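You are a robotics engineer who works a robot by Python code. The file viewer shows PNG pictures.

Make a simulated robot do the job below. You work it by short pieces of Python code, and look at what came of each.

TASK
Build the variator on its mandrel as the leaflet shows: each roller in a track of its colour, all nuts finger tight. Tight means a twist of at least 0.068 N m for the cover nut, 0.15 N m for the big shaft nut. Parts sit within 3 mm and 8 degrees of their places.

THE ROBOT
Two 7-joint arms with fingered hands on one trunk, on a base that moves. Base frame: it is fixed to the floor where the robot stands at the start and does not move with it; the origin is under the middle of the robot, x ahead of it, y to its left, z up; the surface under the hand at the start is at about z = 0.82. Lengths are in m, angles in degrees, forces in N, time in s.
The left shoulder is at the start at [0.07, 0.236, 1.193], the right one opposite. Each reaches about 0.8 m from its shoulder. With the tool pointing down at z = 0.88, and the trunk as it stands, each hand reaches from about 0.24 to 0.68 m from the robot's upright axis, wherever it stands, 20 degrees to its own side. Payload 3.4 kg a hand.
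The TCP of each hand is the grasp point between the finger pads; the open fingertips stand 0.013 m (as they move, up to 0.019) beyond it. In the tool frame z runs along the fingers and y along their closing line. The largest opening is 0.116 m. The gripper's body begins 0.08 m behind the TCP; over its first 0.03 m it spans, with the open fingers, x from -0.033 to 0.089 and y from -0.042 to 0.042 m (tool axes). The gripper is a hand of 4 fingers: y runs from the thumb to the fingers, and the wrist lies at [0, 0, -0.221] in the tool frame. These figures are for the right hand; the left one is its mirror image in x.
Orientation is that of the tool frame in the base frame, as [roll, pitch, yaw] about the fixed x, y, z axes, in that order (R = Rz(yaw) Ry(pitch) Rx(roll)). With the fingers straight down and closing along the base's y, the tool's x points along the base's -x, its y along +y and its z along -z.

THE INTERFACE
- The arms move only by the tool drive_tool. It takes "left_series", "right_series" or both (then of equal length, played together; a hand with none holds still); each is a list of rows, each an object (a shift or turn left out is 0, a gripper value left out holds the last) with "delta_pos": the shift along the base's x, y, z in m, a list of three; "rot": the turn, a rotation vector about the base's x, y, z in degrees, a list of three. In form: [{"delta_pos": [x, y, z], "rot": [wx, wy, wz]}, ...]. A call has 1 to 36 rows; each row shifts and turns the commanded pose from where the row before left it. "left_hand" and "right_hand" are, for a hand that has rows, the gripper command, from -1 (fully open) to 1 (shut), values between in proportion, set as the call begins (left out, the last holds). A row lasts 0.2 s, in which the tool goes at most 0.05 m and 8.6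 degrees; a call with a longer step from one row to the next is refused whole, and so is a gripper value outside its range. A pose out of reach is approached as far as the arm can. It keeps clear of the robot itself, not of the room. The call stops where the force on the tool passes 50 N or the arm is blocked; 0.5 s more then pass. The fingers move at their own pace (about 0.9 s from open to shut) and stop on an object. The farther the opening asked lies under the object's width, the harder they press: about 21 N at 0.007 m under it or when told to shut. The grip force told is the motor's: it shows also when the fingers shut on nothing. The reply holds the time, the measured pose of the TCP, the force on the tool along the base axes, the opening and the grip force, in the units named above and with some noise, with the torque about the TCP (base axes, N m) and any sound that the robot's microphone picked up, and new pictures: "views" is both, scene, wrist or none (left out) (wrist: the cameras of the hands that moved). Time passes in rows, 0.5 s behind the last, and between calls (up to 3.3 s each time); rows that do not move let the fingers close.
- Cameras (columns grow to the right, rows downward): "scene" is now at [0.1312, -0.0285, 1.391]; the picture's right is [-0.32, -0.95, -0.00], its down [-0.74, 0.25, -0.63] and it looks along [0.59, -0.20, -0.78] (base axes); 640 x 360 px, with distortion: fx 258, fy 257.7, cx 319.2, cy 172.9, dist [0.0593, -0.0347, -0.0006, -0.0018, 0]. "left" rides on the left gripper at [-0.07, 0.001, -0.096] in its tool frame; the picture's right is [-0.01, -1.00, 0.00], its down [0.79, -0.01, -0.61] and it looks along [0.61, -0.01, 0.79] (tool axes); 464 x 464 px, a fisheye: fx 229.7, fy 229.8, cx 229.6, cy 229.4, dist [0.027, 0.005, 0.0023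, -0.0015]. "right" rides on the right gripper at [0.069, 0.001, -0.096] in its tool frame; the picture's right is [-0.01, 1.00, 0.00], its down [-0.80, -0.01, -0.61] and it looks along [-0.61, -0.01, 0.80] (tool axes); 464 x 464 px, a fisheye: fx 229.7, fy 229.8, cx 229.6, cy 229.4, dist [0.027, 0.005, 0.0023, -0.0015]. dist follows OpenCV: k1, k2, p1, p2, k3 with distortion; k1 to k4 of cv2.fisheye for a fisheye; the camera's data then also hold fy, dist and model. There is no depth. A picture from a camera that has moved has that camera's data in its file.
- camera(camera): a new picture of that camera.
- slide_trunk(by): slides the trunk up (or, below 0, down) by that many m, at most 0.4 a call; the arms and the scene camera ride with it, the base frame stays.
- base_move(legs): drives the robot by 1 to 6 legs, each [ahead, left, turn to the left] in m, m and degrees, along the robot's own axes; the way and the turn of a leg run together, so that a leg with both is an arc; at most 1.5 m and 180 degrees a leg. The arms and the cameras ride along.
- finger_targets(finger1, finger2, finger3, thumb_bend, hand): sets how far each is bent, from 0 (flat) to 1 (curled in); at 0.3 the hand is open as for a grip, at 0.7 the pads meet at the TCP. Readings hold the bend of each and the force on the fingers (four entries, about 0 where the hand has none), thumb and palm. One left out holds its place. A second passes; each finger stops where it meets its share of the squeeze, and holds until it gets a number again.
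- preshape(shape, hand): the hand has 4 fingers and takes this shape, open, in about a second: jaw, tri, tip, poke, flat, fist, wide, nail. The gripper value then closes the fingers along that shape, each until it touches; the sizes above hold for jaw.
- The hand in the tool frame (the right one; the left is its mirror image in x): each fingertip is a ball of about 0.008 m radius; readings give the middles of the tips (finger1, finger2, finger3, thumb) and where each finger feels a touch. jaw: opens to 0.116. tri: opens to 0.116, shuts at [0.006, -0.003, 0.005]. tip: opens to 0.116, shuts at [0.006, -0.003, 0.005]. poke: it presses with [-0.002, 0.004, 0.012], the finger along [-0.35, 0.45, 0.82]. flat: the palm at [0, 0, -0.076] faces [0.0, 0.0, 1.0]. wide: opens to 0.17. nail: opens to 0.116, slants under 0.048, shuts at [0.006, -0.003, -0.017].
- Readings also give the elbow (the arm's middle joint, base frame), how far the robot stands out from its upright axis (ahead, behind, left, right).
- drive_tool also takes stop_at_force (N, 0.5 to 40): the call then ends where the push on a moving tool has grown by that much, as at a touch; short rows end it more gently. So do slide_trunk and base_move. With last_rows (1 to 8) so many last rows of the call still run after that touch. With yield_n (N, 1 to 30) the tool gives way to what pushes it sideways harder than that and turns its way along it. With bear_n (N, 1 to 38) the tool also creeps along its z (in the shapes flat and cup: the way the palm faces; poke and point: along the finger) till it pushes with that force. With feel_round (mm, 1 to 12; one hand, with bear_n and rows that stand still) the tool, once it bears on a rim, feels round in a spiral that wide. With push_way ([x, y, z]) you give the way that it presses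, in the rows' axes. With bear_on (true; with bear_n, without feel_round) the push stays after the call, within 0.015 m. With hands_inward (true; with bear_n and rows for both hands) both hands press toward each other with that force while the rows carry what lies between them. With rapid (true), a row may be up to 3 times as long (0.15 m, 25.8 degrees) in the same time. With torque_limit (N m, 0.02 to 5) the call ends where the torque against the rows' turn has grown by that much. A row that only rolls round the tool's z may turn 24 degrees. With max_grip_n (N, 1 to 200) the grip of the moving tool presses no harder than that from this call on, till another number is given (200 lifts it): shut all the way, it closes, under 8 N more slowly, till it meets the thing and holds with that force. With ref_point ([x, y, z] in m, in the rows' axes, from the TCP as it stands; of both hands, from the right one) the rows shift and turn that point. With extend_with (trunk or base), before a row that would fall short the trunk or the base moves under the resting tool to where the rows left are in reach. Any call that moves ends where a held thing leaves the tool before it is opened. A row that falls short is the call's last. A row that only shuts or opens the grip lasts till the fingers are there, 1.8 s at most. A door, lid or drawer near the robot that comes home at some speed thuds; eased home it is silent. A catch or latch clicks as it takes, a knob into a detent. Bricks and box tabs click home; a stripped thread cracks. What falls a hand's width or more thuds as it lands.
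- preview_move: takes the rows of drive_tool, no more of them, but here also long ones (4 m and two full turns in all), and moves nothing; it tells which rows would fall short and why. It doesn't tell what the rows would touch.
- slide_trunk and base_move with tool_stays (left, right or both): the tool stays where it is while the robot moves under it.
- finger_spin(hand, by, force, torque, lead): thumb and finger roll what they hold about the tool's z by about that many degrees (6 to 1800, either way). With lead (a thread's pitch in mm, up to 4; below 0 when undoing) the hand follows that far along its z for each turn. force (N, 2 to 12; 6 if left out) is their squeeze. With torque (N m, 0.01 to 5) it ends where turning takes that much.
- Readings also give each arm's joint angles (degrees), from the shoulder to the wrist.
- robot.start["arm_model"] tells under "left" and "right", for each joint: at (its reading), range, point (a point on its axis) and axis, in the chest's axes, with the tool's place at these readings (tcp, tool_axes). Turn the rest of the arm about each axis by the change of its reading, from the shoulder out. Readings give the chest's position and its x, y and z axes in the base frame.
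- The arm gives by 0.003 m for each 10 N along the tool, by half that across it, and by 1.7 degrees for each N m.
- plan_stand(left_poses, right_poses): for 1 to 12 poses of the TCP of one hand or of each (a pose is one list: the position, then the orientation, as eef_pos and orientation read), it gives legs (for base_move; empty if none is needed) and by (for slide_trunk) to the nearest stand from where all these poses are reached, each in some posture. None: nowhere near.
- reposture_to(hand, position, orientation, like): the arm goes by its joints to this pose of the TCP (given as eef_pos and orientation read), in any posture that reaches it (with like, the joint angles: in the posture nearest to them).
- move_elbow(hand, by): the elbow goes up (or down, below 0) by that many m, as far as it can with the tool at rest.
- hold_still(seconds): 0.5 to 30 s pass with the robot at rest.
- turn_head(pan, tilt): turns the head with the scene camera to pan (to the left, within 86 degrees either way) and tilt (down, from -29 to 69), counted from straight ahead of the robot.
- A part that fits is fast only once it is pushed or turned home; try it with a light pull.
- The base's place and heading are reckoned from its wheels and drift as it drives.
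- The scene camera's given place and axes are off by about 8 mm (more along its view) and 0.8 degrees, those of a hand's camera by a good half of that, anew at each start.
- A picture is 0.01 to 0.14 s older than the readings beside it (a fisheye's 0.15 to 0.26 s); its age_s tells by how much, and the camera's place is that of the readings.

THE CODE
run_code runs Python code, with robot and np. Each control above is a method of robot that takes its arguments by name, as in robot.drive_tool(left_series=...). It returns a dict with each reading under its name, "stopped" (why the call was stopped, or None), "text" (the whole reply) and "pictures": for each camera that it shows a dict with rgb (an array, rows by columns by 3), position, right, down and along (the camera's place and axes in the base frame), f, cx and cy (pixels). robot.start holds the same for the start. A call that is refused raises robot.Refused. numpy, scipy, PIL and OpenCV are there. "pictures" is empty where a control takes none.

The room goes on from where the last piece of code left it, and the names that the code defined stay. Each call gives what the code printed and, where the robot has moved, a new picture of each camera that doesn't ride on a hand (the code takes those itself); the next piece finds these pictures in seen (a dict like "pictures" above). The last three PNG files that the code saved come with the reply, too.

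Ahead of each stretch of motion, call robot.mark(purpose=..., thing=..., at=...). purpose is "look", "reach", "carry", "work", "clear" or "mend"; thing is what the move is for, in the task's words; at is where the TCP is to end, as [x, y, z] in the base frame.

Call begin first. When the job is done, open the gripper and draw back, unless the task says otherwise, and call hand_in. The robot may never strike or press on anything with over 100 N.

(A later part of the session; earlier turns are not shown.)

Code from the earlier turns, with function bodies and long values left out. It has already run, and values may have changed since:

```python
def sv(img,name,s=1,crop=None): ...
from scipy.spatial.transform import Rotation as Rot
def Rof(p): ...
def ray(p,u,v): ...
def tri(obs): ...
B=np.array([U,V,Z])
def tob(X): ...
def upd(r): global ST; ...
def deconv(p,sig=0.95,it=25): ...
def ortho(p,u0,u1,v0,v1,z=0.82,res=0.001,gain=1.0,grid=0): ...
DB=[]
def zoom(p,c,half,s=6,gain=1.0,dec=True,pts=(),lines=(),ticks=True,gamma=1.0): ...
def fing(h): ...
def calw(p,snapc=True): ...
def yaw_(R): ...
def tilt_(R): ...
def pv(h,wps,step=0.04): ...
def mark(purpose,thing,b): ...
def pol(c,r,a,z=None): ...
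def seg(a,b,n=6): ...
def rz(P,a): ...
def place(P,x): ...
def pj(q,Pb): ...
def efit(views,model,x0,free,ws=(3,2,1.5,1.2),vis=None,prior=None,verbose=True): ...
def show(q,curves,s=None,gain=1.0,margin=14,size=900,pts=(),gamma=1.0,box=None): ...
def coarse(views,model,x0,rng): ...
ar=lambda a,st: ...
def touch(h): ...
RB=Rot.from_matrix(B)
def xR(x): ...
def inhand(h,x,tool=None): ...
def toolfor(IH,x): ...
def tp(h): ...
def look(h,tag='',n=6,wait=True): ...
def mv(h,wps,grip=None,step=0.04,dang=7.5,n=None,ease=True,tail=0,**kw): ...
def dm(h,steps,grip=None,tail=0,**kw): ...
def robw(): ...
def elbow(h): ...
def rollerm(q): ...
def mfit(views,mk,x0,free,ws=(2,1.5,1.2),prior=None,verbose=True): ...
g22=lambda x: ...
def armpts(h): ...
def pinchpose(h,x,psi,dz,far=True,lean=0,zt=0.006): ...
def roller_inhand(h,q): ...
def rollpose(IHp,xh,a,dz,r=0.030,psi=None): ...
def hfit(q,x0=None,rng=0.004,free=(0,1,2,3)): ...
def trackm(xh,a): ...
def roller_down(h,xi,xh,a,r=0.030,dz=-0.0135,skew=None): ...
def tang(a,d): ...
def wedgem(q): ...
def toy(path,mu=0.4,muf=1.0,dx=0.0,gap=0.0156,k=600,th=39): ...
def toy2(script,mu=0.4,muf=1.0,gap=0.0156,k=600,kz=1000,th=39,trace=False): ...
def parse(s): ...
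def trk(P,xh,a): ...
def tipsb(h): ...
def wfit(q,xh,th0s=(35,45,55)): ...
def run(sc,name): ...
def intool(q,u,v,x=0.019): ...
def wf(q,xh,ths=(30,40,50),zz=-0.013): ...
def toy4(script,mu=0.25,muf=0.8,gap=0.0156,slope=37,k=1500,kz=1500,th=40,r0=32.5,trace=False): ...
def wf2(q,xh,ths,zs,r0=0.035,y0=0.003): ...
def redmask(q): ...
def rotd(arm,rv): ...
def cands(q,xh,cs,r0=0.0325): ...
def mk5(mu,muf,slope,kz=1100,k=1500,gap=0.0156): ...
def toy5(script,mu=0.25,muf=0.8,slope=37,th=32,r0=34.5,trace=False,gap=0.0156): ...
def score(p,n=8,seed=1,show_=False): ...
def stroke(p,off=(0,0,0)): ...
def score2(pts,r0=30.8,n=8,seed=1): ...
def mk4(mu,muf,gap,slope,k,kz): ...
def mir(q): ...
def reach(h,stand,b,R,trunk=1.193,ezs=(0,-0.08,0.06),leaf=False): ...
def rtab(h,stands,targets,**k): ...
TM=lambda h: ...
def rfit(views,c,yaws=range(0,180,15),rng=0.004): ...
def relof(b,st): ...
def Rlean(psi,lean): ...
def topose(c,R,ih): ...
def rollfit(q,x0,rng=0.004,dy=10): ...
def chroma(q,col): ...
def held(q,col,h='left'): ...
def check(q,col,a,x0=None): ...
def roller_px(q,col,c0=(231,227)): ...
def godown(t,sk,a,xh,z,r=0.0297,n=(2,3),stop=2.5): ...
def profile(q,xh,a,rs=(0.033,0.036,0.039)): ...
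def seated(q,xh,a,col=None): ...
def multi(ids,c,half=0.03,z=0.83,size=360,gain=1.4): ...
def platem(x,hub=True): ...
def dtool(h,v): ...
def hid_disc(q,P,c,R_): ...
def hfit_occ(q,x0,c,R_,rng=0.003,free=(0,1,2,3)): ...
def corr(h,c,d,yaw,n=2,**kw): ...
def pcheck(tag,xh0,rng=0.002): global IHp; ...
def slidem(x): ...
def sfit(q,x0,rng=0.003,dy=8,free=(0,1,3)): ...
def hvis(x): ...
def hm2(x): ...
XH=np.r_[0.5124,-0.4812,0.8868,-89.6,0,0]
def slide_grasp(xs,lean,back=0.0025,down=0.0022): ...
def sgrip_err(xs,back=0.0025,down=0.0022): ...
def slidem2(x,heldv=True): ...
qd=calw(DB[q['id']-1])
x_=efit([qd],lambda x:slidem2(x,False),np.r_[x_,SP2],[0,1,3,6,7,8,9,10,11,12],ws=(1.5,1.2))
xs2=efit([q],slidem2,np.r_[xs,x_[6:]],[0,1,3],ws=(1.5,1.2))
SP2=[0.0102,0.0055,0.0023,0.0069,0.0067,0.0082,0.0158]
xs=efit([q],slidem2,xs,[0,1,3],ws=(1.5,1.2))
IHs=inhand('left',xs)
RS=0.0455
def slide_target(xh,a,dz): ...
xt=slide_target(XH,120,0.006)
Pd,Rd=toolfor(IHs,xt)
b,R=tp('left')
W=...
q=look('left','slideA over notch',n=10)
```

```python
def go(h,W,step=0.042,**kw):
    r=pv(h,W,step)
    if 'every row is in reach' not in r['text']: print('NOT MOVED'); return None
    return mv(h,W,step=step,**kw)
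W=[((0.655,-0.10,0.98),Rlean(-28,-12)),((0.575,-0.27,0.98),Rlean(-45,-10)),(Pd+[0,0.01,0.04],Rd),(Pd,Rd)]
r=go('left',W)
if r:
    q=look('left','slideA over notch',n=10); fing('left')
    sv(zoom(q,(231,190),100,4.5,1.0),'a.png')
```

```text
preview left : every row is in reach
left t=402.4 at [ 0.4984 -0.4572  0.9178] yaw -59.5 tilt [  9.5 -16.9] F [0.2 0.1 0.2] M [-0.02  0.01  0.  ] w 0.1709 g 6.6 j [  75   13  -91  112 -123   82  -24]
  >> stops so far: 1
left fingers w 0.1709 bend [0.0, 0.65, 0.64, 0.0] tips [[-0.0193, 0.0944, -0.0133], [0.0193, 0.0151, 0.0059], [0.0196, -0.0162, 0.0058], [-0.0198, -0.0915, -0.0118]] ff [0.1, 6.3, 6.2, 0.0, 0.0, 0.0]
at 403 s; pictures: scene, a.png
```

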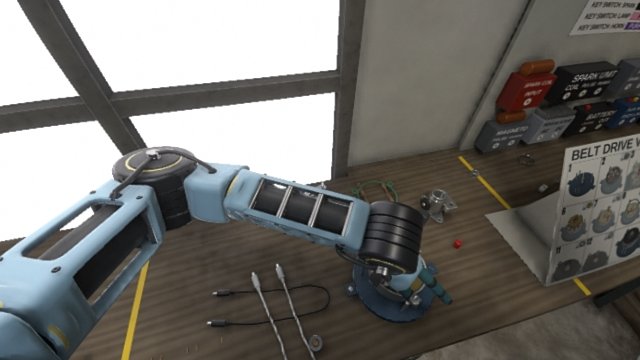

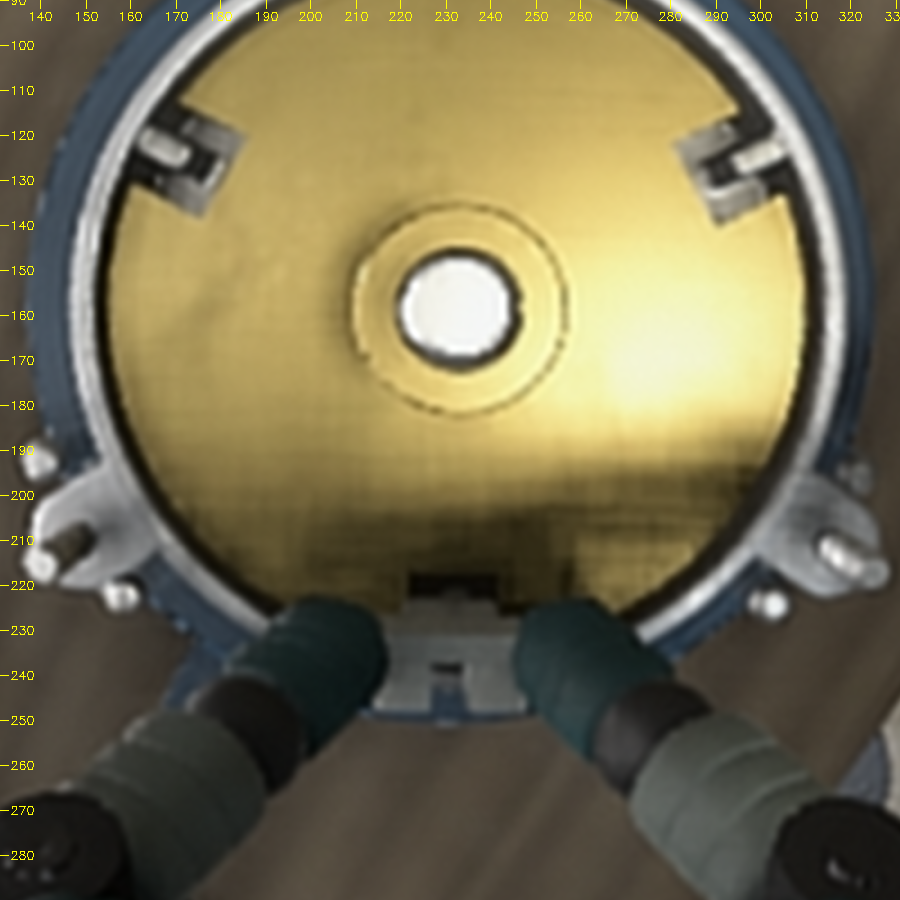

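```python
qs=calw(DB[q['id']-1])
def cam_tool(qq):
    # tool pose belonging to a look() picture
    return qq.get('tool')
def finger_mask(q):
    # hides model points that lie behind the fingers or the held slide (image rows below the tips)
    def vis(qq,ci,c):
        a=pj(qq,c); return (a[:,1]<219)|(np.abs(a[:,0]-231)>55+ (a[:,1]-219)*1.0)
    return vis
def relfit(q,xsrc,qsrc):
    """pose of a part that is fixed to the camera: carry it from picture qsrc to picture q"""
    def T(qq): return Rot.from_matrix(B@Rof(qq)),tob(qq['position'])
    R0,p0=T(qsrc); R1,p1=T(q); c=p1+(R1*R0.inv()).apply(np.asarray(xsrc[:3])-p0); Ro=R1*R0.inv()*xR(xsrc)
    z=Ro.apply([0,0,1]); ax=np.cross([0,0,1],z); ax=ax/max(np.linalg.norm(ax),1e-9)*np.arccos(np.clip(z[2],-1,1)); yaw=(Rot.from_rotvec(-ax)*Ro).as_euler('xyz',degrees=True)[2]
    return np.r_[c,yaw,np.degrees(ax[:2])]
qg=calw(DB[q['id']-2]); print(qg['tag'],qs['tag'])
x_s=efit([qs],slidem2,relfit(qs,xs,qg),[0,1,3],ws=(1.5,1.2)); print('shift since grip',np.round((x_s-relfit(qs,xs,qg))[:4]*[1e3,1e3,1e3,1],2))
SREF=(x_s,qs)
def scheck(q,a,xh0,xp0,refit=True):
    vis=finger_mask(q)
    xh=efit([q],hm2,coarse([q],hm2,xh0,{0:ar(0.003,0.001),1:ar(0.003,0.001)}),[0,1,2,3],ws=(2,1.5,1.2),vis=vis)
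    xp=xp0.copy(); xp[:3]=xh[:3]+[0,0,-0.0055]
    xp=efit([q],lambda x:platem(x,False),xp,[0,1,2,3],ws=(2,1.5,1.2),vis=vis)
    x=relfit(q,*SREF)
    if refit:
        x2=efit([q],slidem2,x,[0,1],ws=(1.2,1.0)); print('refit shift mm',np.round((x2-x)[:2]*1e3,2))
    foot=place(np.array([[0,0,-0.0155]]),x)[0]; an=a+(xp[3]+60)%120-60
    tn=rz(foot-xp[:3],-an); th=trk(foot,xh,a); sk=(x[3]-an+180)%360-180
    print('foot vs notch mm',np.round(tn*1e3,2),'vs housing',np.round(th*1e3,2),'skew %.1f'%sk,'tilt',np.round(x[4:6],1),'tips',np.round(trk(tipsb('left')[1:3],xh,a)*1e3,1).tolist())
    k=a//120%3; L=platem(xp,False)[4*k+1:4*k+4]
    sv(np.hstack([show(q,L+slidem2(x),size=650,margin=18,gain=1.6),show(q,[],box=np.concatenate(L+slidem2(x)),size=650,margin=18,gain=1.6)]),'b.png')
    return xh,xp,x,tn,th,sk
XP=np.r_[XH[:2],XH[2]-0.0055,0.2,0,0]
xh,xp,x,tn,th,sk=scheck(q,120,XH,XP)
```

```text
slideA grip slideA over notch
fit [0.6377, -0.0174, 0.9743, 159.4059, 0.2982, -0.1546] n 79 med px 0.16 sd [0.13, 0.09, 1.0]
shift since grip [ 0.01 -0.08  0.   -0.25]
fit [0.5114, -0.481, 0.8869, -89.4488, 0.0, 0.0] n 245 med px 0.17 sd [0.06, 0.08, 0.15, 0.11]
fit [0.5117, -0.4808, 0.8817, 0.02, 0.0, 0.0] n 140 med px 0.16 sd [0.09, 0.08, 0.19, 0.21]
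fit [0.4888, -0.4399, 0.9042, 120.0547, 0.0054, -0.171] n 78 med px 0.19 sd [0.11, 0.1]
refit shift mm [ 0.36 -0.24]
foot vs notch mm [47.17 -0.52  7.07] vs housing [47.22 -1.29  1.85] skew 0.0 tilt [ 0.  -0.2] tips [[45.6, -16.4, 14.7], [46.0, 14.9, 14.8]]
at 403 s; pictures: b.png
```

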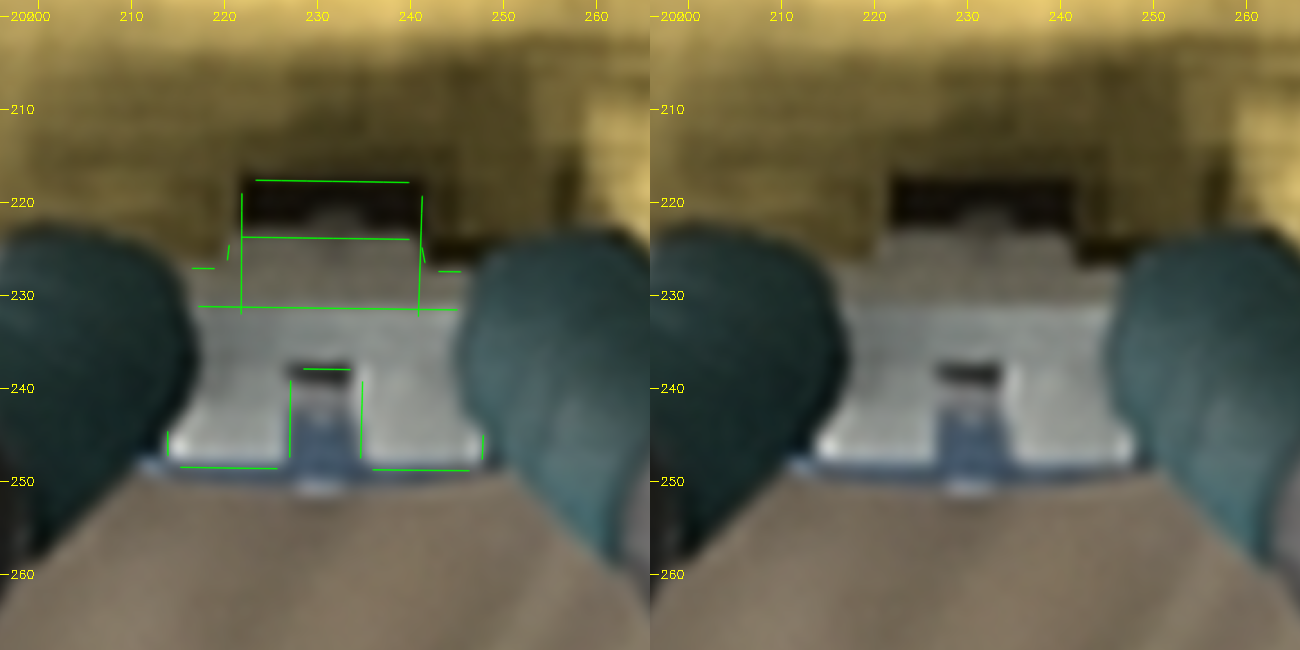

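```python
d=rz([-0.0015,0.0005,0],120)
r=dm('left',[([d[0],d[1],-0.0003],0,1),([0,0,-0.002],0,2)],stop_at_force=2.5)
q=look('left','slideA 2',n=10)
xh,xp,x,tn,th,sk=scheck(q,120,xh,xp); touch('left')
```

```text
left t=403.9 at [ 0.4978 -0.4565  0.9114] yaw -59.6 tilt [  9.7 -16.9] F [-0.4  0.6 -0.6] M [-0.04 -0.    0.  ] w 0.1709 g 6.6 j [  75   13  -92  112 -123   82  -25]
  >> stops so far: 1
fit [0.5121, -0.4805, 0.887, -89.4734, 0.0, 0.0] n 244 med px 0.16 sd [0.06, 0.08, 0.15, 0.11]
fit [0.5123, -0.4802, 0.8819, 0.1796, 0.0, 0.0] n 130 med px 0.16 sd [0.09, 0.09, 0.22, 0.19]
fit [0.4895, -0.4413, 0.9032, 120.0996, 0.0178, -0.1763] n 76 med px 0.24 sd [0.13, 0.11]
refit shift mm [ 0.47 -0.25]
foot vs notch mm [45.48  0.36  5.81] vs housing [45.6  -0.23  0.67] skew -0.1 tilt [ 0.  -0.2] tips [[44.0, -15.3, 13.5], [44.4, 16.0, 13.6]]
touch [None, [0.0197, 0.0101, 0.005], [0.0189, -0.0103, 0.0062], None] meanF [ 0.4  -0.29 -0.43]
at 404 s; pictures: scene, b.png
```

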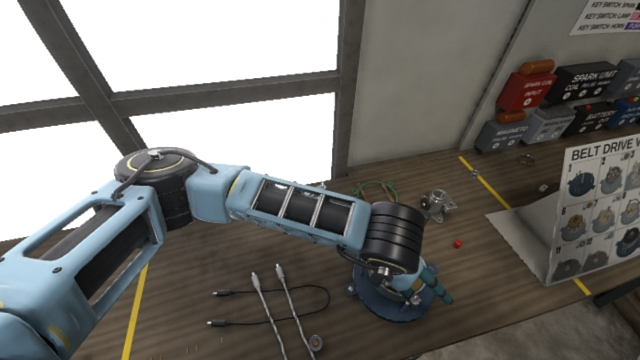

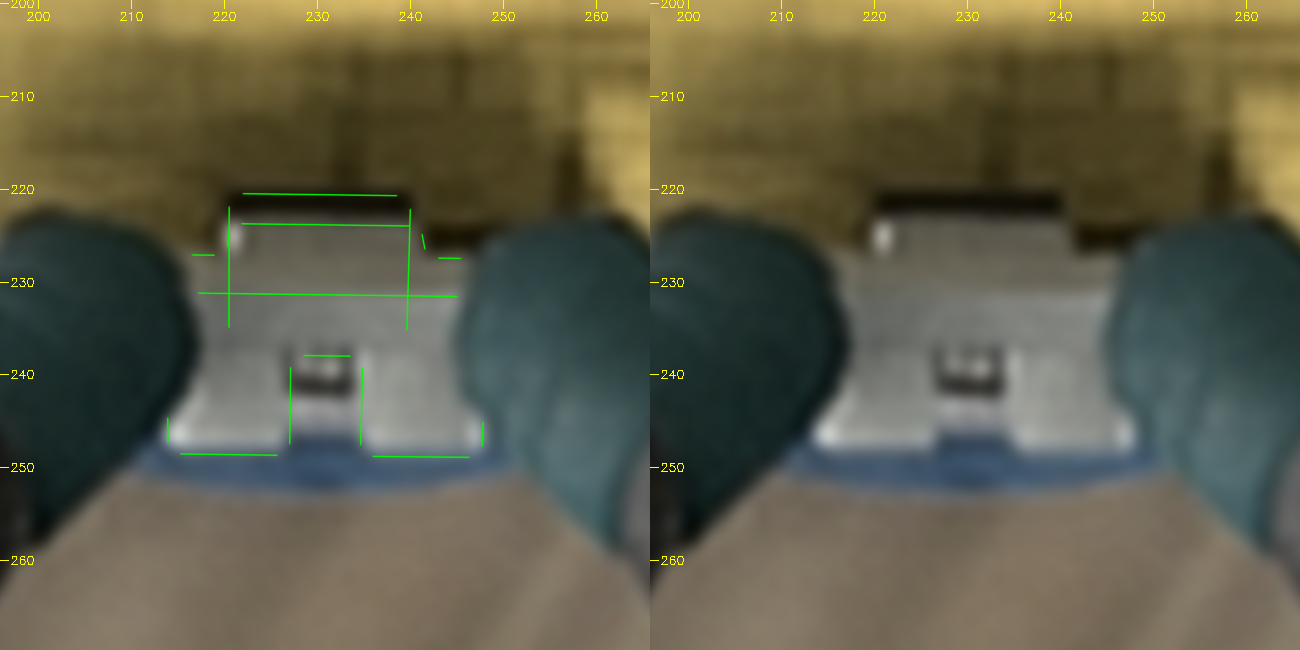

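```python
d=rz([0.0005,-0.0004,0],120)
r=dm('left',[([d[0],d[1],-0.001],0,1),([0,0,-0.003],0,2)],stop_at_force=2.0)
q=look('left','slideA 3',n=10)
xh,xp,x,tn,th,sk=scheck(q,120,xh,xp); touch('left')
```

```text
left t=405.5 at [ 0.4982 -0.4557  0.9087] yaw -59.6 tilt [  9.7 -16.9] F [ 0.4 -0.5 -0.2] M [-0.01  0.01 -0.02] w 0.1709 g 6.5 j [  75   13  -92  112 -124   82  -24]
  >> stops so far: 1
fit [0.5125, -0.4797, 0.8871, -89.3835, 0.0, 0.0] n 243 med px 0.27 sd [0.06, 0.09, 0.16, 0.12]
fit [0.5127, -0.4795, 0.8819, 0.18, 0.0, 0.0] n 129 med px 0.15 sd [0.09, 0.09, 0.2, 0.21]
fit [0.4893, -0.4407, 0.899, 120.115, 0.0063, -0.1767] n 78 med px 0.11 sd [0.12, 0.1]
refit shift mm [ 0.26 -0.23]
foot vs notch mm [45.57  0.81  1.54] vs housing [45.71  0.14 -3.62] skew -0.1 tilt [ 0.  -0.2] tips [[44.1, -15.0, 9.2], [44.5, 16.3, 9.3]]
touch [None, [0.0188, 0.0093, 0.0061], [0.0188, -0.0096, 0.0063], None] meanF [-0.31  0.11  0.1 ]
at 406 s; pictures: scene, b.png
```

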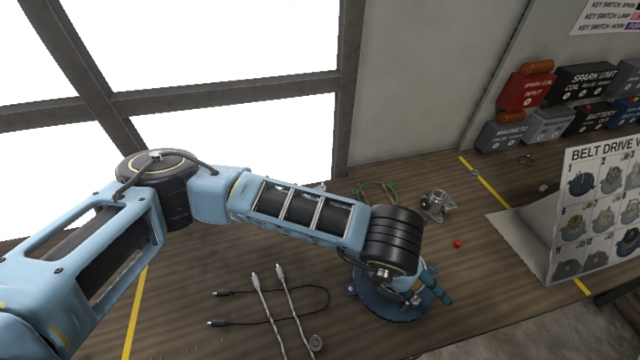

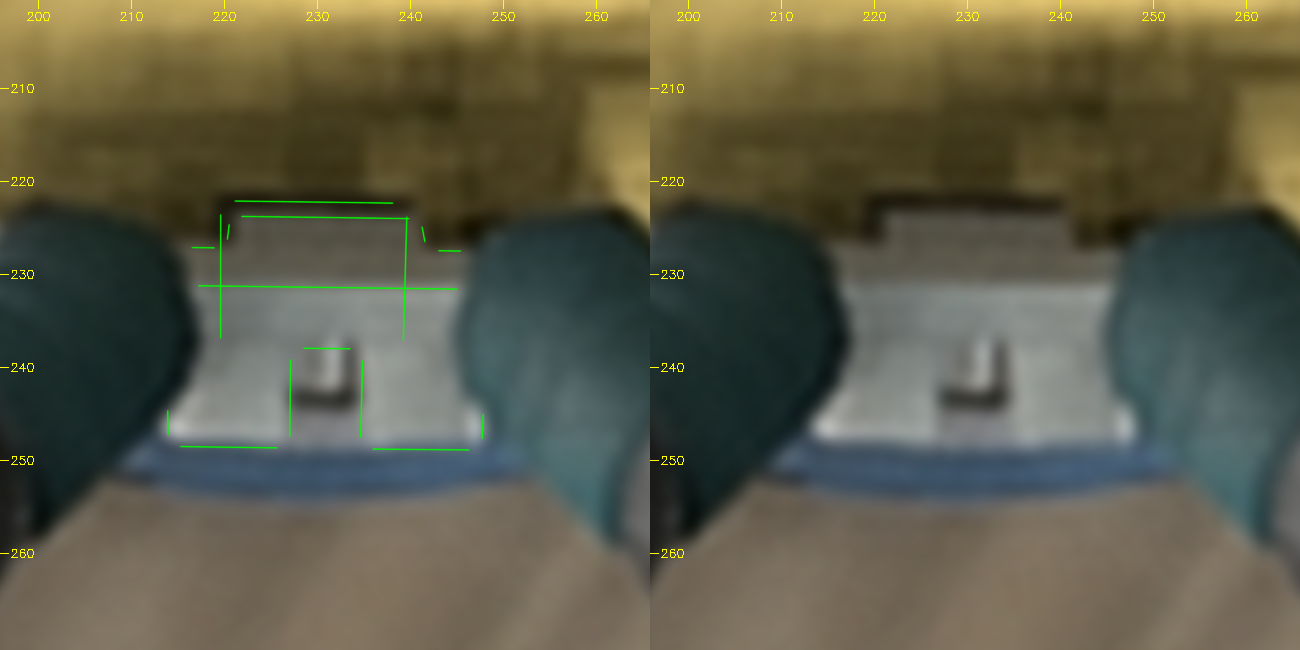

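```python
d=rz([0.0001,-0.0012,0],120)
r=dm('left',[([d[0],d[1],0],0,1)])
q=look('left','slideA 4',n=10)
xh,xp,x,tn,th,sk=scheck(q,120,xh,xp); touch('left')
```

```text
left t=406.4 at [ 0.4991 -0.455   0.9085] yaw -59.6 tilt [  9.7 -16.9] F [-1.  -0.3  0.1] M [0.06 0.02 0.  ] w 0.1709 g 5.9 j [  75   13  -92  112 -124   82  -25]
  >> stops so far: 1
fit [0.5123, -0.4799, 0.8873, -89.4836, 0.0, 0.0] n 242 med px 0.16 sd [0.06, 0.09, 0.15, 0.11]
fit [0.5125, -0.4796, 0.8822, 0.1209, 0.0, 0.0] n 129 med px 0.15 sd [0.08, 0.09, 0.2, 0.18]
fit [0.4898, -0.4405, 0.8986, 120.1205, 0.017, -0.1781] n 79 med px 0.25 sd [0.15, 0.12]
refit shift mm [ 0.13 -0.35]
foot vs notch mm [45.63 -0.09  0.99] vs housing [45.77 -0.71 -4.15] skew -0.0 tilt [ 0.  -0.2] tips [[44.2, -15.8, 8.7], [44.6, 15.5, 8.8]]
touch [None, [0.0184, 0.0099, 0.0056], [0.0193, -0.0094, 0.0067], None] meanF [-0.28 -0.46  0.06]
at 407 s; pictures: scene, b.png
```

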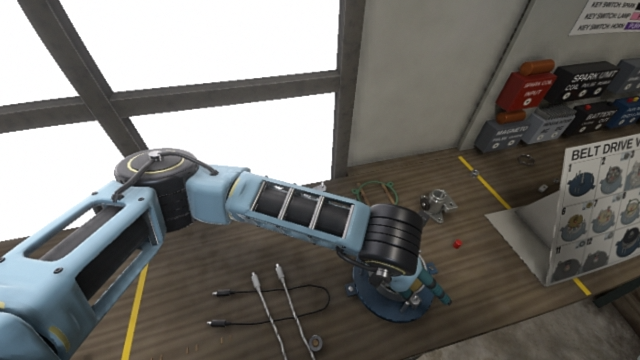

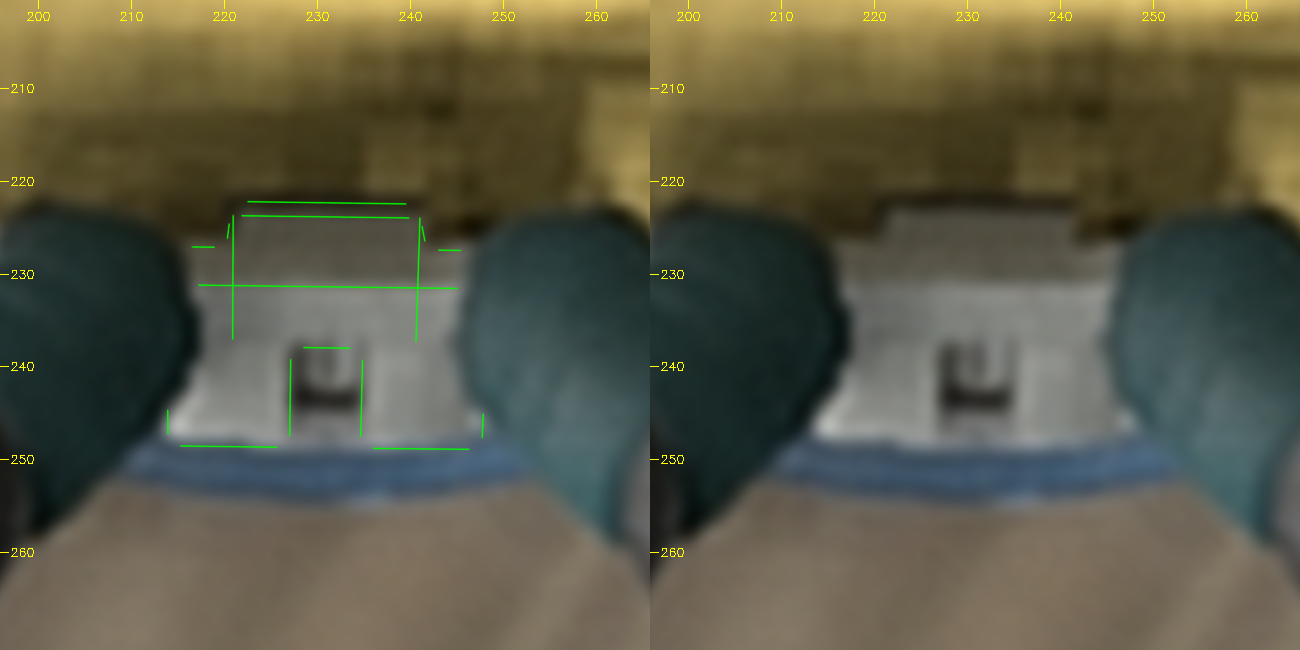

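```python
r=dm('left',[([0,0,-0.0032],0,3)],stop_at_force=2.0)
q=look('left','slideA 5',n=10)
xh,xp,x,tn,th,sk=scheck(q,120,xh,xp); touch('left'); fing('left')
```

```text
left t=407.7 at [ 0.4987 -0.4553  0.905 ] yaw -59.6 tilt [  9.7 -16.9] F [-0.6 -0.7  0.3] M [-0.01  0.02  0.  ] w 0.1709 g 6.5 j [  75   13  -92  112 -124   81  -25]
  >> stops so far: 1
fit [0.512, -0.4805, 0.8863, -90.449, 0.0, 0.0] n 240 med px 0.18 sd [0.06, 0.08, 0.15, 0.13]
fit [0.5119, -0.4807, 0.881, -0.2049, 0.0, 0.0] n 128 med px 0.16 sd [0.09, 0.1, 0.23, 0.23]
fit [0.49, -0.4405, 0.8957, 120.1167, 0.0108, -0.1854] n 79 med px 0.20 sd [0.1, 0.09]
refit shift mm [0.17 0.02]
foot vs notch mm [45.78 -0.79 -0.77] vs housing [45.67 -0.46 -6.01] skew 0.3 tilt [ 0.  -0.2] tips [[44.4, -15.6, 6.8], [44.2, 15.7, 6.9]]
touch [None, [0.0185, 0.0101, 0.0063], [0.0188, -0.0093, 0.0061], None] meanF [-0.06 -0.1   1.03]
left fingers w 0.1709 bend [0.0, 0.65, 0.64, 0.0] tips [[-0.0193, 0.0944, -0.0133], [0.0193, 0.0151, 0.0059], [0.0196, -0.0162, 0.0058], [-0.0198, -0.0915, -0.0118]] ff [0.1, 6.6, 6.4, 0.0, 0.0, 0.0]
at 408 s; pictures: scene, b.png
```

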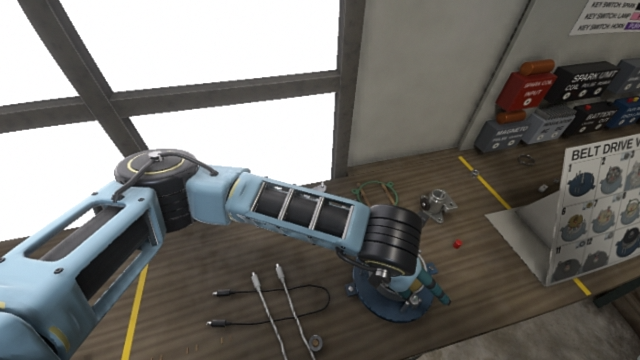

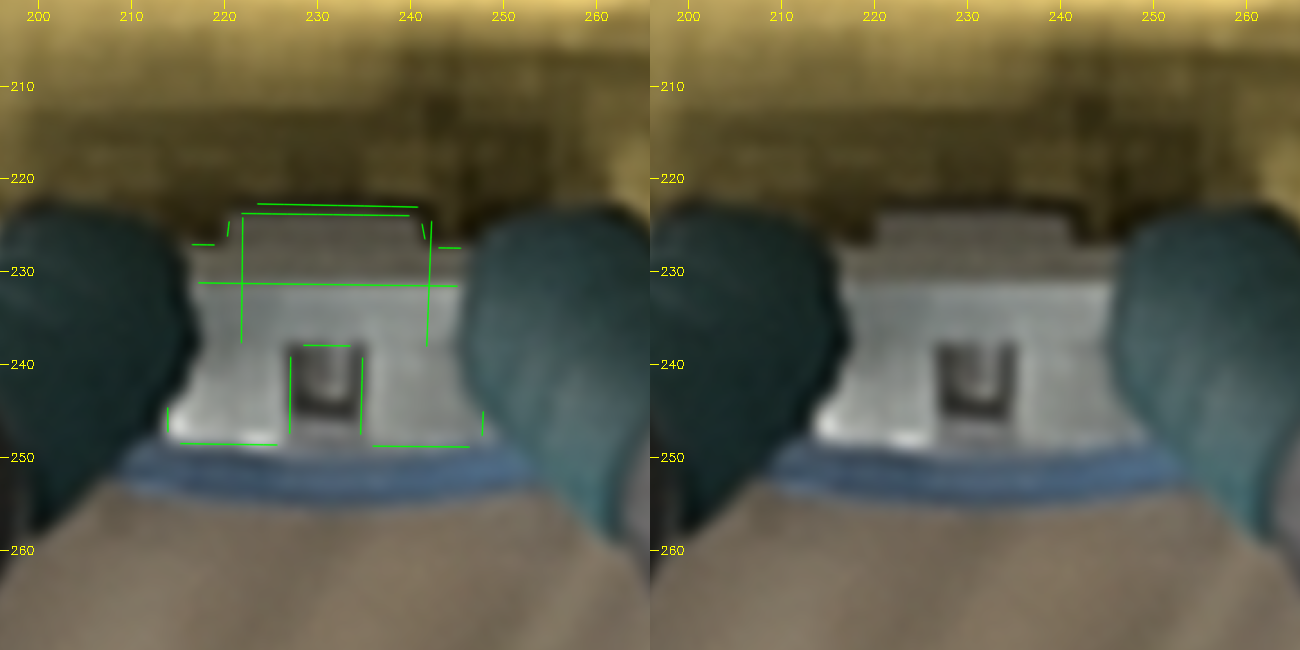

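```python
q4=calw(DB[q['id']-1])
sv(np.hstack([zoom(q4,(231,232),20,16,2.2),zoom(q,(231,232),20,16,2.2)]),'a.png')
sv(np.vstack([zoom(q4,(231,205),(100,30),6,1.2),zoom(q,(231,205),(100,30),6,1.2)]),'b.png')
sv(np.vstack([zoom(q4,(231,110),(100,35),6,1.0),zoom(q,(231,110),(100,35),6,1.0)]),'c.png')
```

```text
at 408 s; pictures: a.png, b.png, c.png
```

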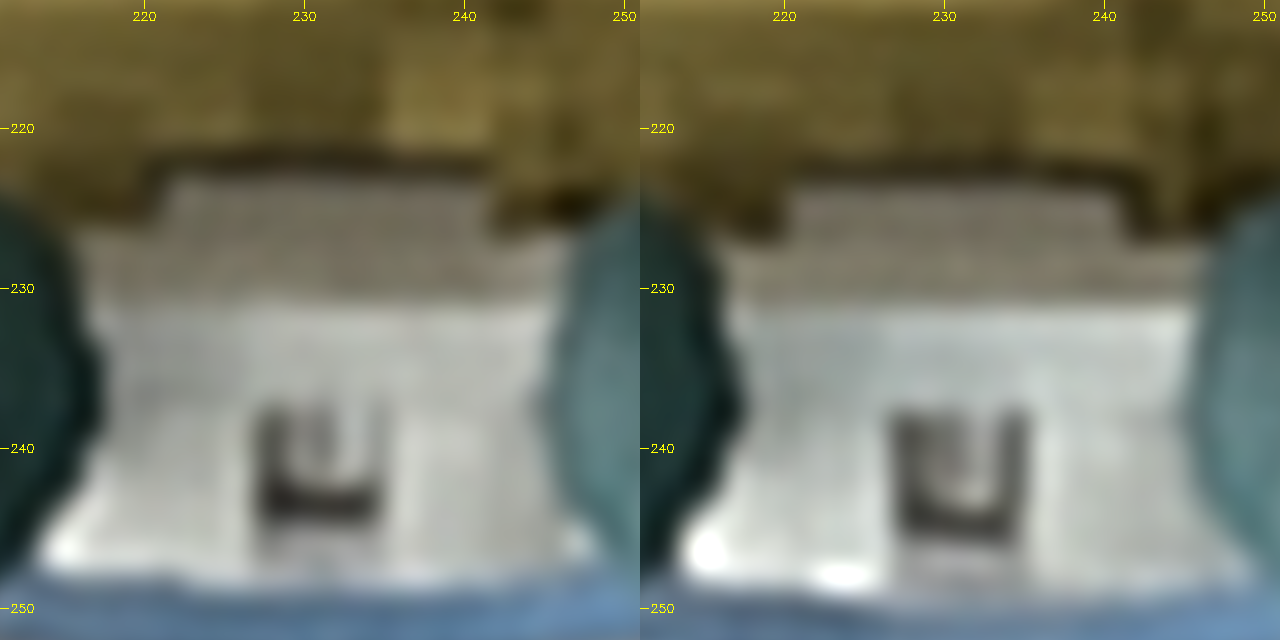

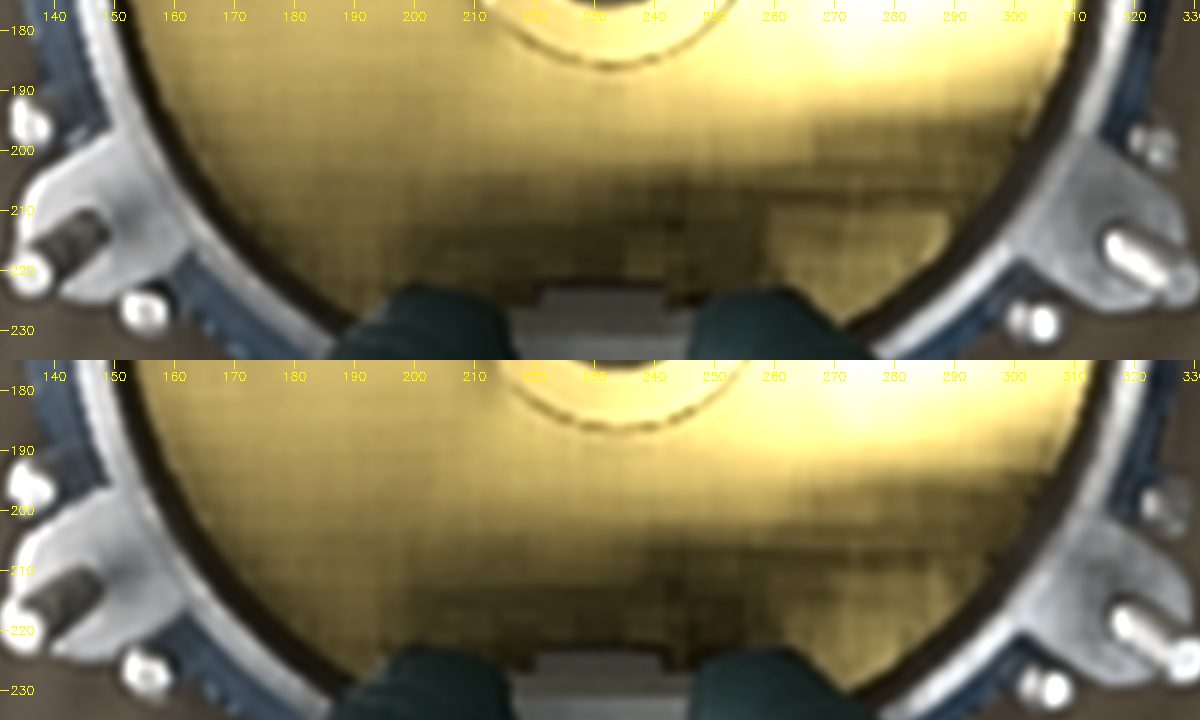

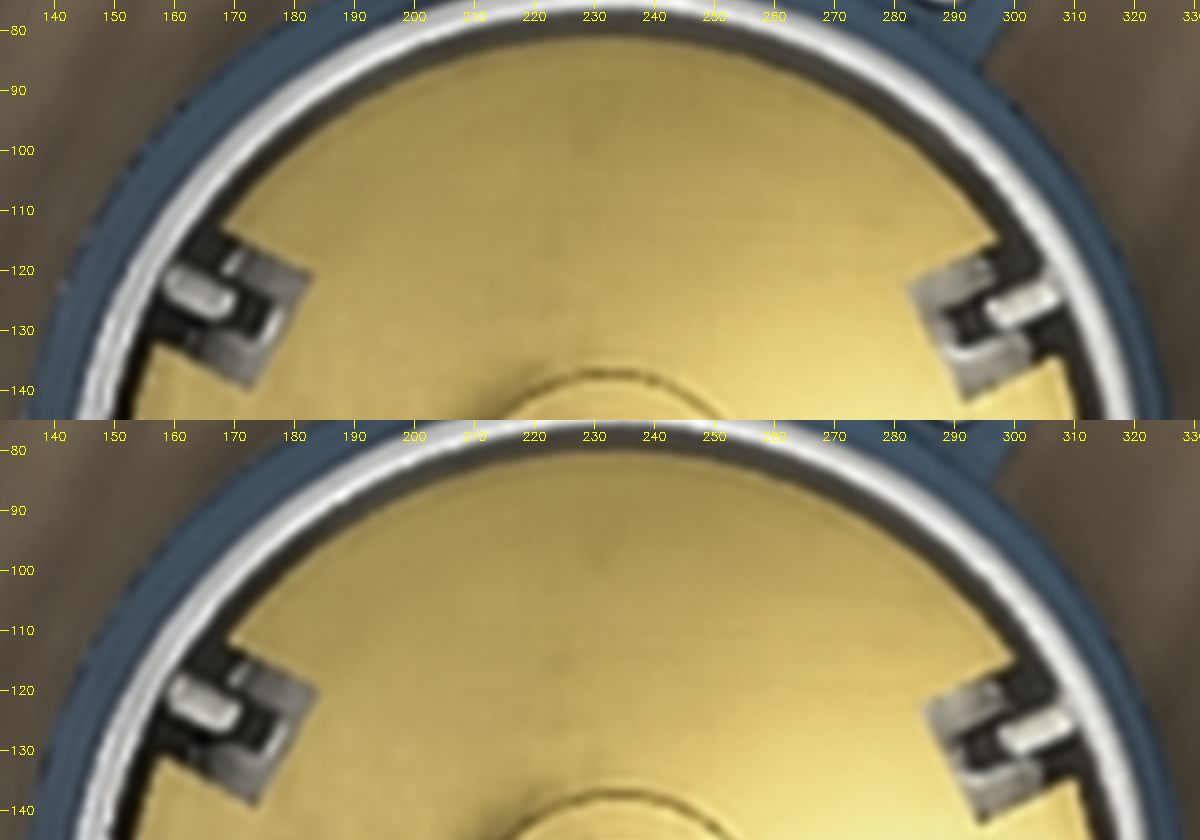

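```python
d=rz([0.0,0.0008,0],120)
r=dm('left',[([d[0],d[1],0],0,2)])
q=look('left','slideA 6',n=10)
xh,xp,x,tn,th,sk=scheck(q,120,xh,xp); touch('left'); fing('left')
sv(zoom(q,(231,232),20,16,2.2),'a.png')
```

```text
left t=409.1 at [ 0.4982 -0.4562  0.9053] yaw -59.6 tilt [  9.7 -16.9] F [-0.2  0.  -0.3] M [0.01 0.   0.03] w 0.1709 g 6.6 j [  75   13  -92  112 -124   82  -24]
  >> stops so far: 1
fit [0.5125, -0.4811, 0.8871, -90.4757, 0.0, 0.0] n 245 med px 0.16 sd [0.06, 0.08, 0.14, 0.12]
fit [0.5124, -0.4813, 0.8818, -0.0203, 0.0, 0.0] n 129 med px 0.15 sd [0.09, 0.08, 0.19, 0.19]
fit [0.4895, -0.4412, 0.8959, 120.0732, 0.0121, -0.1712] n 78 med px 0.33 sd [0.13, 0.14]
refit shift mm [ 0.5  -0.32]
foot vs notch mm [46.73  0.1  -1.36] vs housing [46.62  0.58 -6.68] skew 0.1 tilt [ 0.  -0.2] tips [[45.3, -14.5, 6.2], [45.2, 16.8, 6.3]]
touch [None, [0.0192, 0.0109, 0.0057], [0.0191, -0.01, 0.0062], None] meanF [0.4  0.13 0.05]
left fingers w 0.1709 bend [0.0, 0.65, 0.64, 0.0] tips [[-0.0193, 0.0944, -0.0133], [0.0193, 0.0151, 0.0059], [0.0196, -0.0162, 0.0058], [-0.0198, -0.0915, -0.0118]] ff [0.1, 6.5, 6.1, 0.0, 0.0, 0.1]
at 410 s; pictures: scene, b.png, a.png
```

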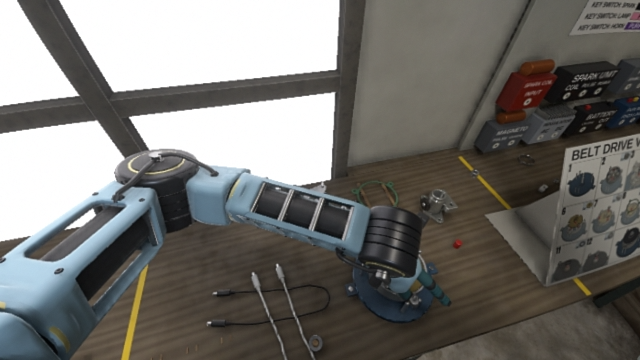

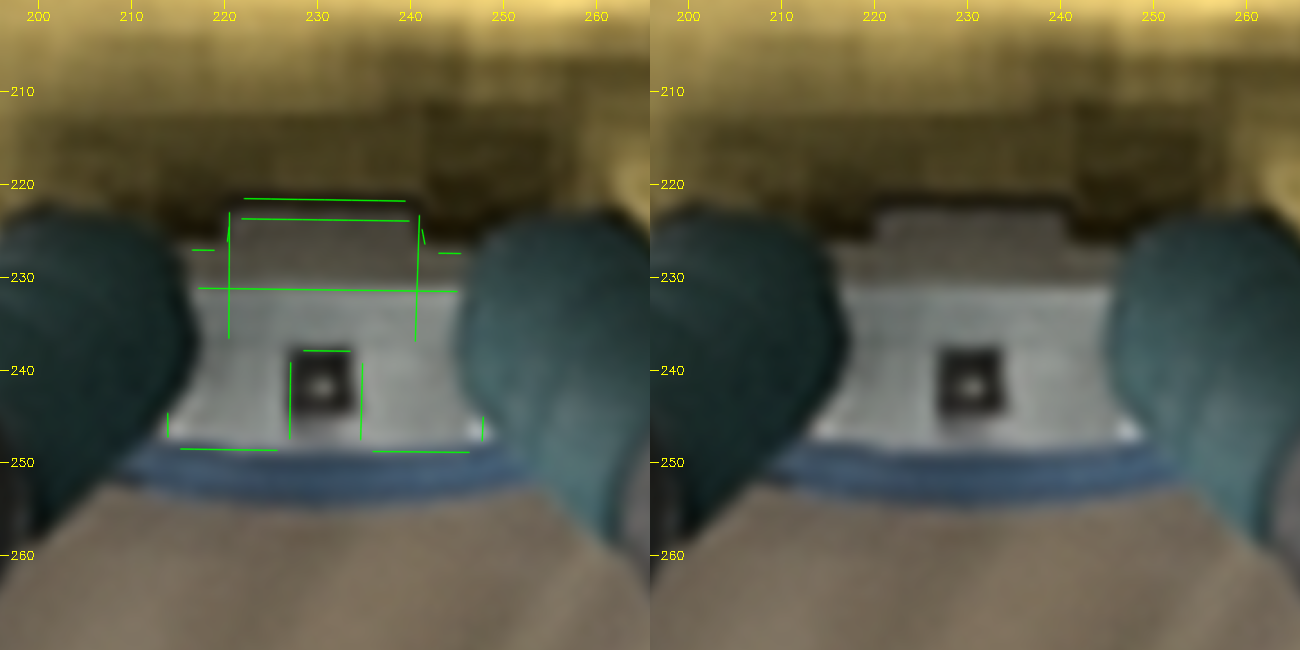

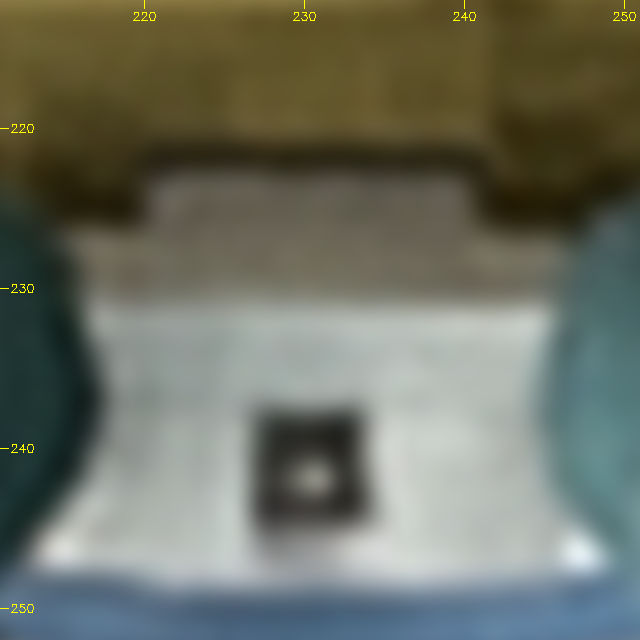

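```python
b,R=tp('left'); mark('clear','slide',b+[0,0,0.05])
r=upd(robot.finger_targets(hand='left',finger2=0.615,finger3=0.615)); fing('left')
q=look('left','slideA released',n=10); touch('left')
def sseat(q,a,xh,xp):
    vis=finger_mask(q)
    xh=efit([q],hm2,xh,[0,1,2,3],ws=(2,1.5,1.2),vis=vis)
    xp=xp.copy(); xp=efit([q],lambda x:platem(x,False),xp,[0,1,2,3],ws=(2,1.5,1.2),vis=vis)
    an=a+(xp[3]+60)%120-60; x0=np.r_[pol(xp,RS,an,xp[2]+0.0081),an,0,0]
    sv(np.hstack([show(q,slidem(x0),size=650,margin=14,gain=1.5),show(q,[],box=np.concatenate(slidem(x0)),size=650,margin=14,gain=1.5)]),'b.png')
    return xh,xp
xh,xp=sseat(q,120,xh,xp)
```

```text
left fingers w 0.1709 bend [0.0, 0.63, 0.62, 0.0] tips [[-0.0193, 0.0944, -0.0133], [0.0192, 0.0188, 0.0057], [0.0187, -0.0199, 0.0046], [-0.0198, -0.0915, -0.0118]] ff [0.0, 0.2, 0.0, 0.0, 0.0, 0.0]
touch None meanF [-0.18 -0.27  0.12]
fit [0.5126, -0.4811, 0.8871, -90.5257, 0.0, 0.0] n 245 med px 0.16 sd [0.06, 0.08, 0.14, 0.11]
fit [0.5125, -0.4813, 0.8818, 0.0125, 0.0, 0.0] n 129 med px 0.16 sd [0.09, 0.09, 0.21, 0.17]
at 411 s; pictures: scene, b.png
```

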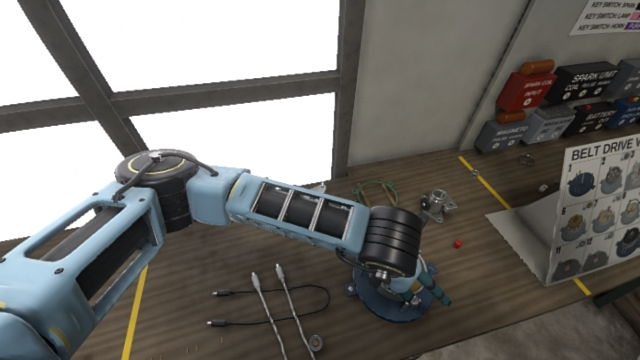

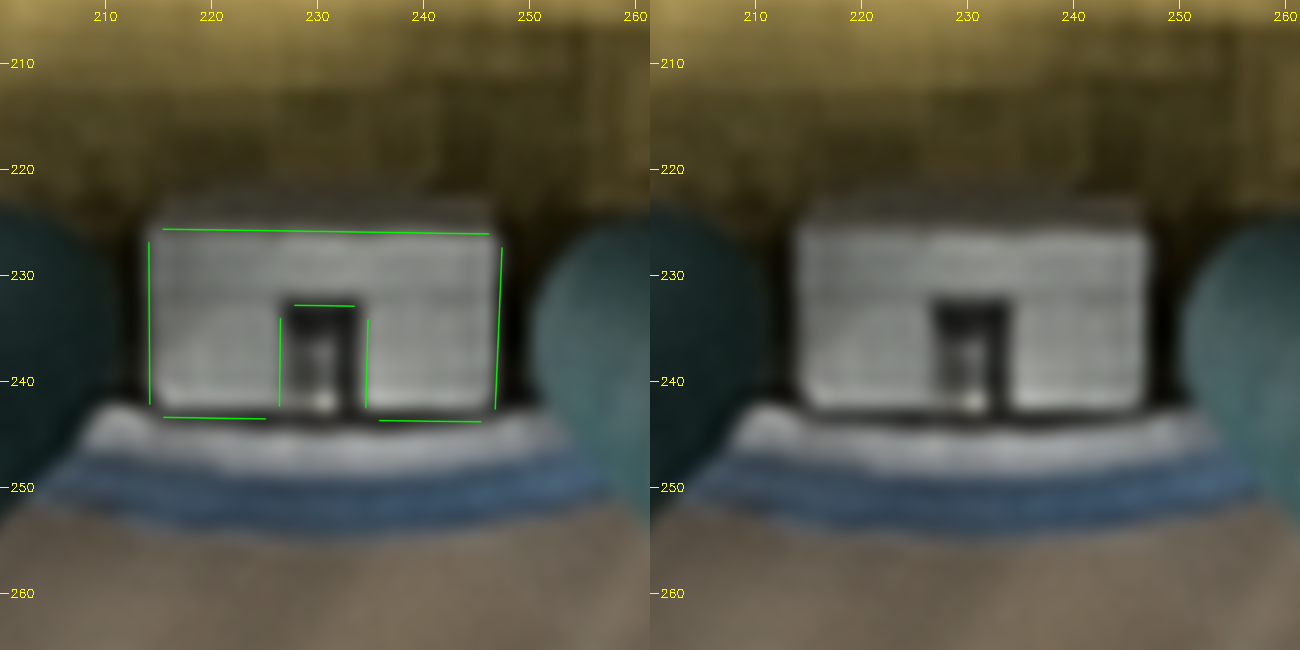

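```python
XH=np.r_[0.5124,-0.4812,0.8869,-90.5,0,0]; XP=np.r_[0.5124,-0.4812,0.8816,0.0,0,0]
a,b_,c_=[calw(DB[i]) for i in (128,129,130)]
sv(np.hstack([zoom(v,pj(v,[0.51,0.71,0.85])[0],45,4.5,1.5) for v in (a,b_,c_)]),'a.png')
sv(ortho(deconv(a,0.85,12),0.40,0.64,0.50,0.82,0.83,0.0004,1.5,0.02),'b.png')
```

```text
at 411 s; pictures: a.png, b.png
```

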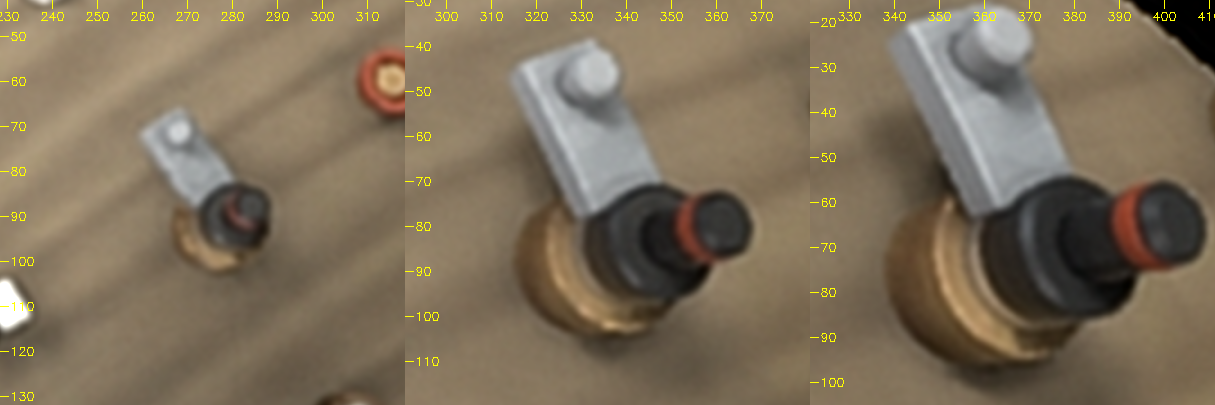

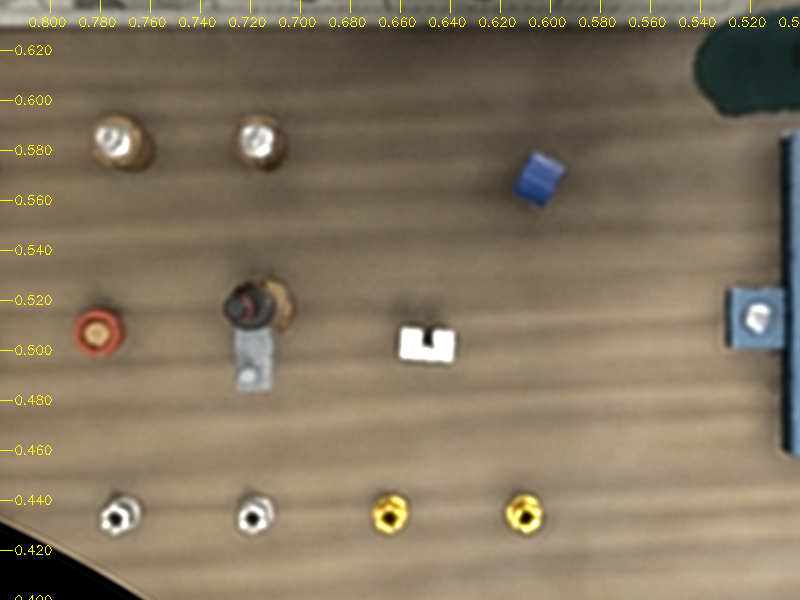

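```python
X,e=tri([(a,284,88.5),(b_,360.5,80.0),(c_,400.5,64.5)]); print('top',tob(X),np.round(e,1).tolist())
X,e=tri([(a,268,71),(b_,333,46),(c_,363.5,24)]); print('pin',tob(X),np.round(e,1).tolist())
X,e=tri([(a,281,90.3),(b_,346,82.5),(c_,378,69.5)]); print('body top',tob(X),np.round(e,1).tolist())
# finger joints seen in the wrist picture, to know where the knuckles are
q=calw(DB[-1]); o=np.array([-0.07,0.001,-0.096])
b,R=tp('left'); Rb=RB*R
def inplane(u,v,xt):
    oo=Rb.inv().apply(tob(q['position'])-b); d=Rb.inv().apply(tob(ray(q,u,v))); return np.round(oo+d*(xt-oo[0])/d[0],4)
sv(q['rgb'],'a.png',2); 
for nm,u,v,xt in (('f2 distal joint',190,251,0.019),('f2 mid joint',139,280,0.019),('f1 mid joint',62,230,-0.019),('f1 base',117,325,-0.019)): print(nm,inplane(u,v,xt))
```

```text
top [0.5175 0.7138 0.8691] [[-0.2, -0.3], [0.1, -0.5], [0.2, 1.4]]
pin [0.4925 0.7144 0.8549] [[0.3, 0.3], [-0.1, -0.4], [-0.3, -0.3]]
body top [0.517  0.7154 0.849 ] [[-0.3, -0.5], [0.3, 0.1], [0.2, 1.1]]
f2 distal joint [ 0.019   0.0229 -0.008 ]
f2 mid joint [ 0.019   0.0466 -0.0307]
f1 mid joint [-0.019   0.0705 -0.0389]
f1 base [-0.019   0.0286 -0.0768]
at 411 s; pictures: a.png
```

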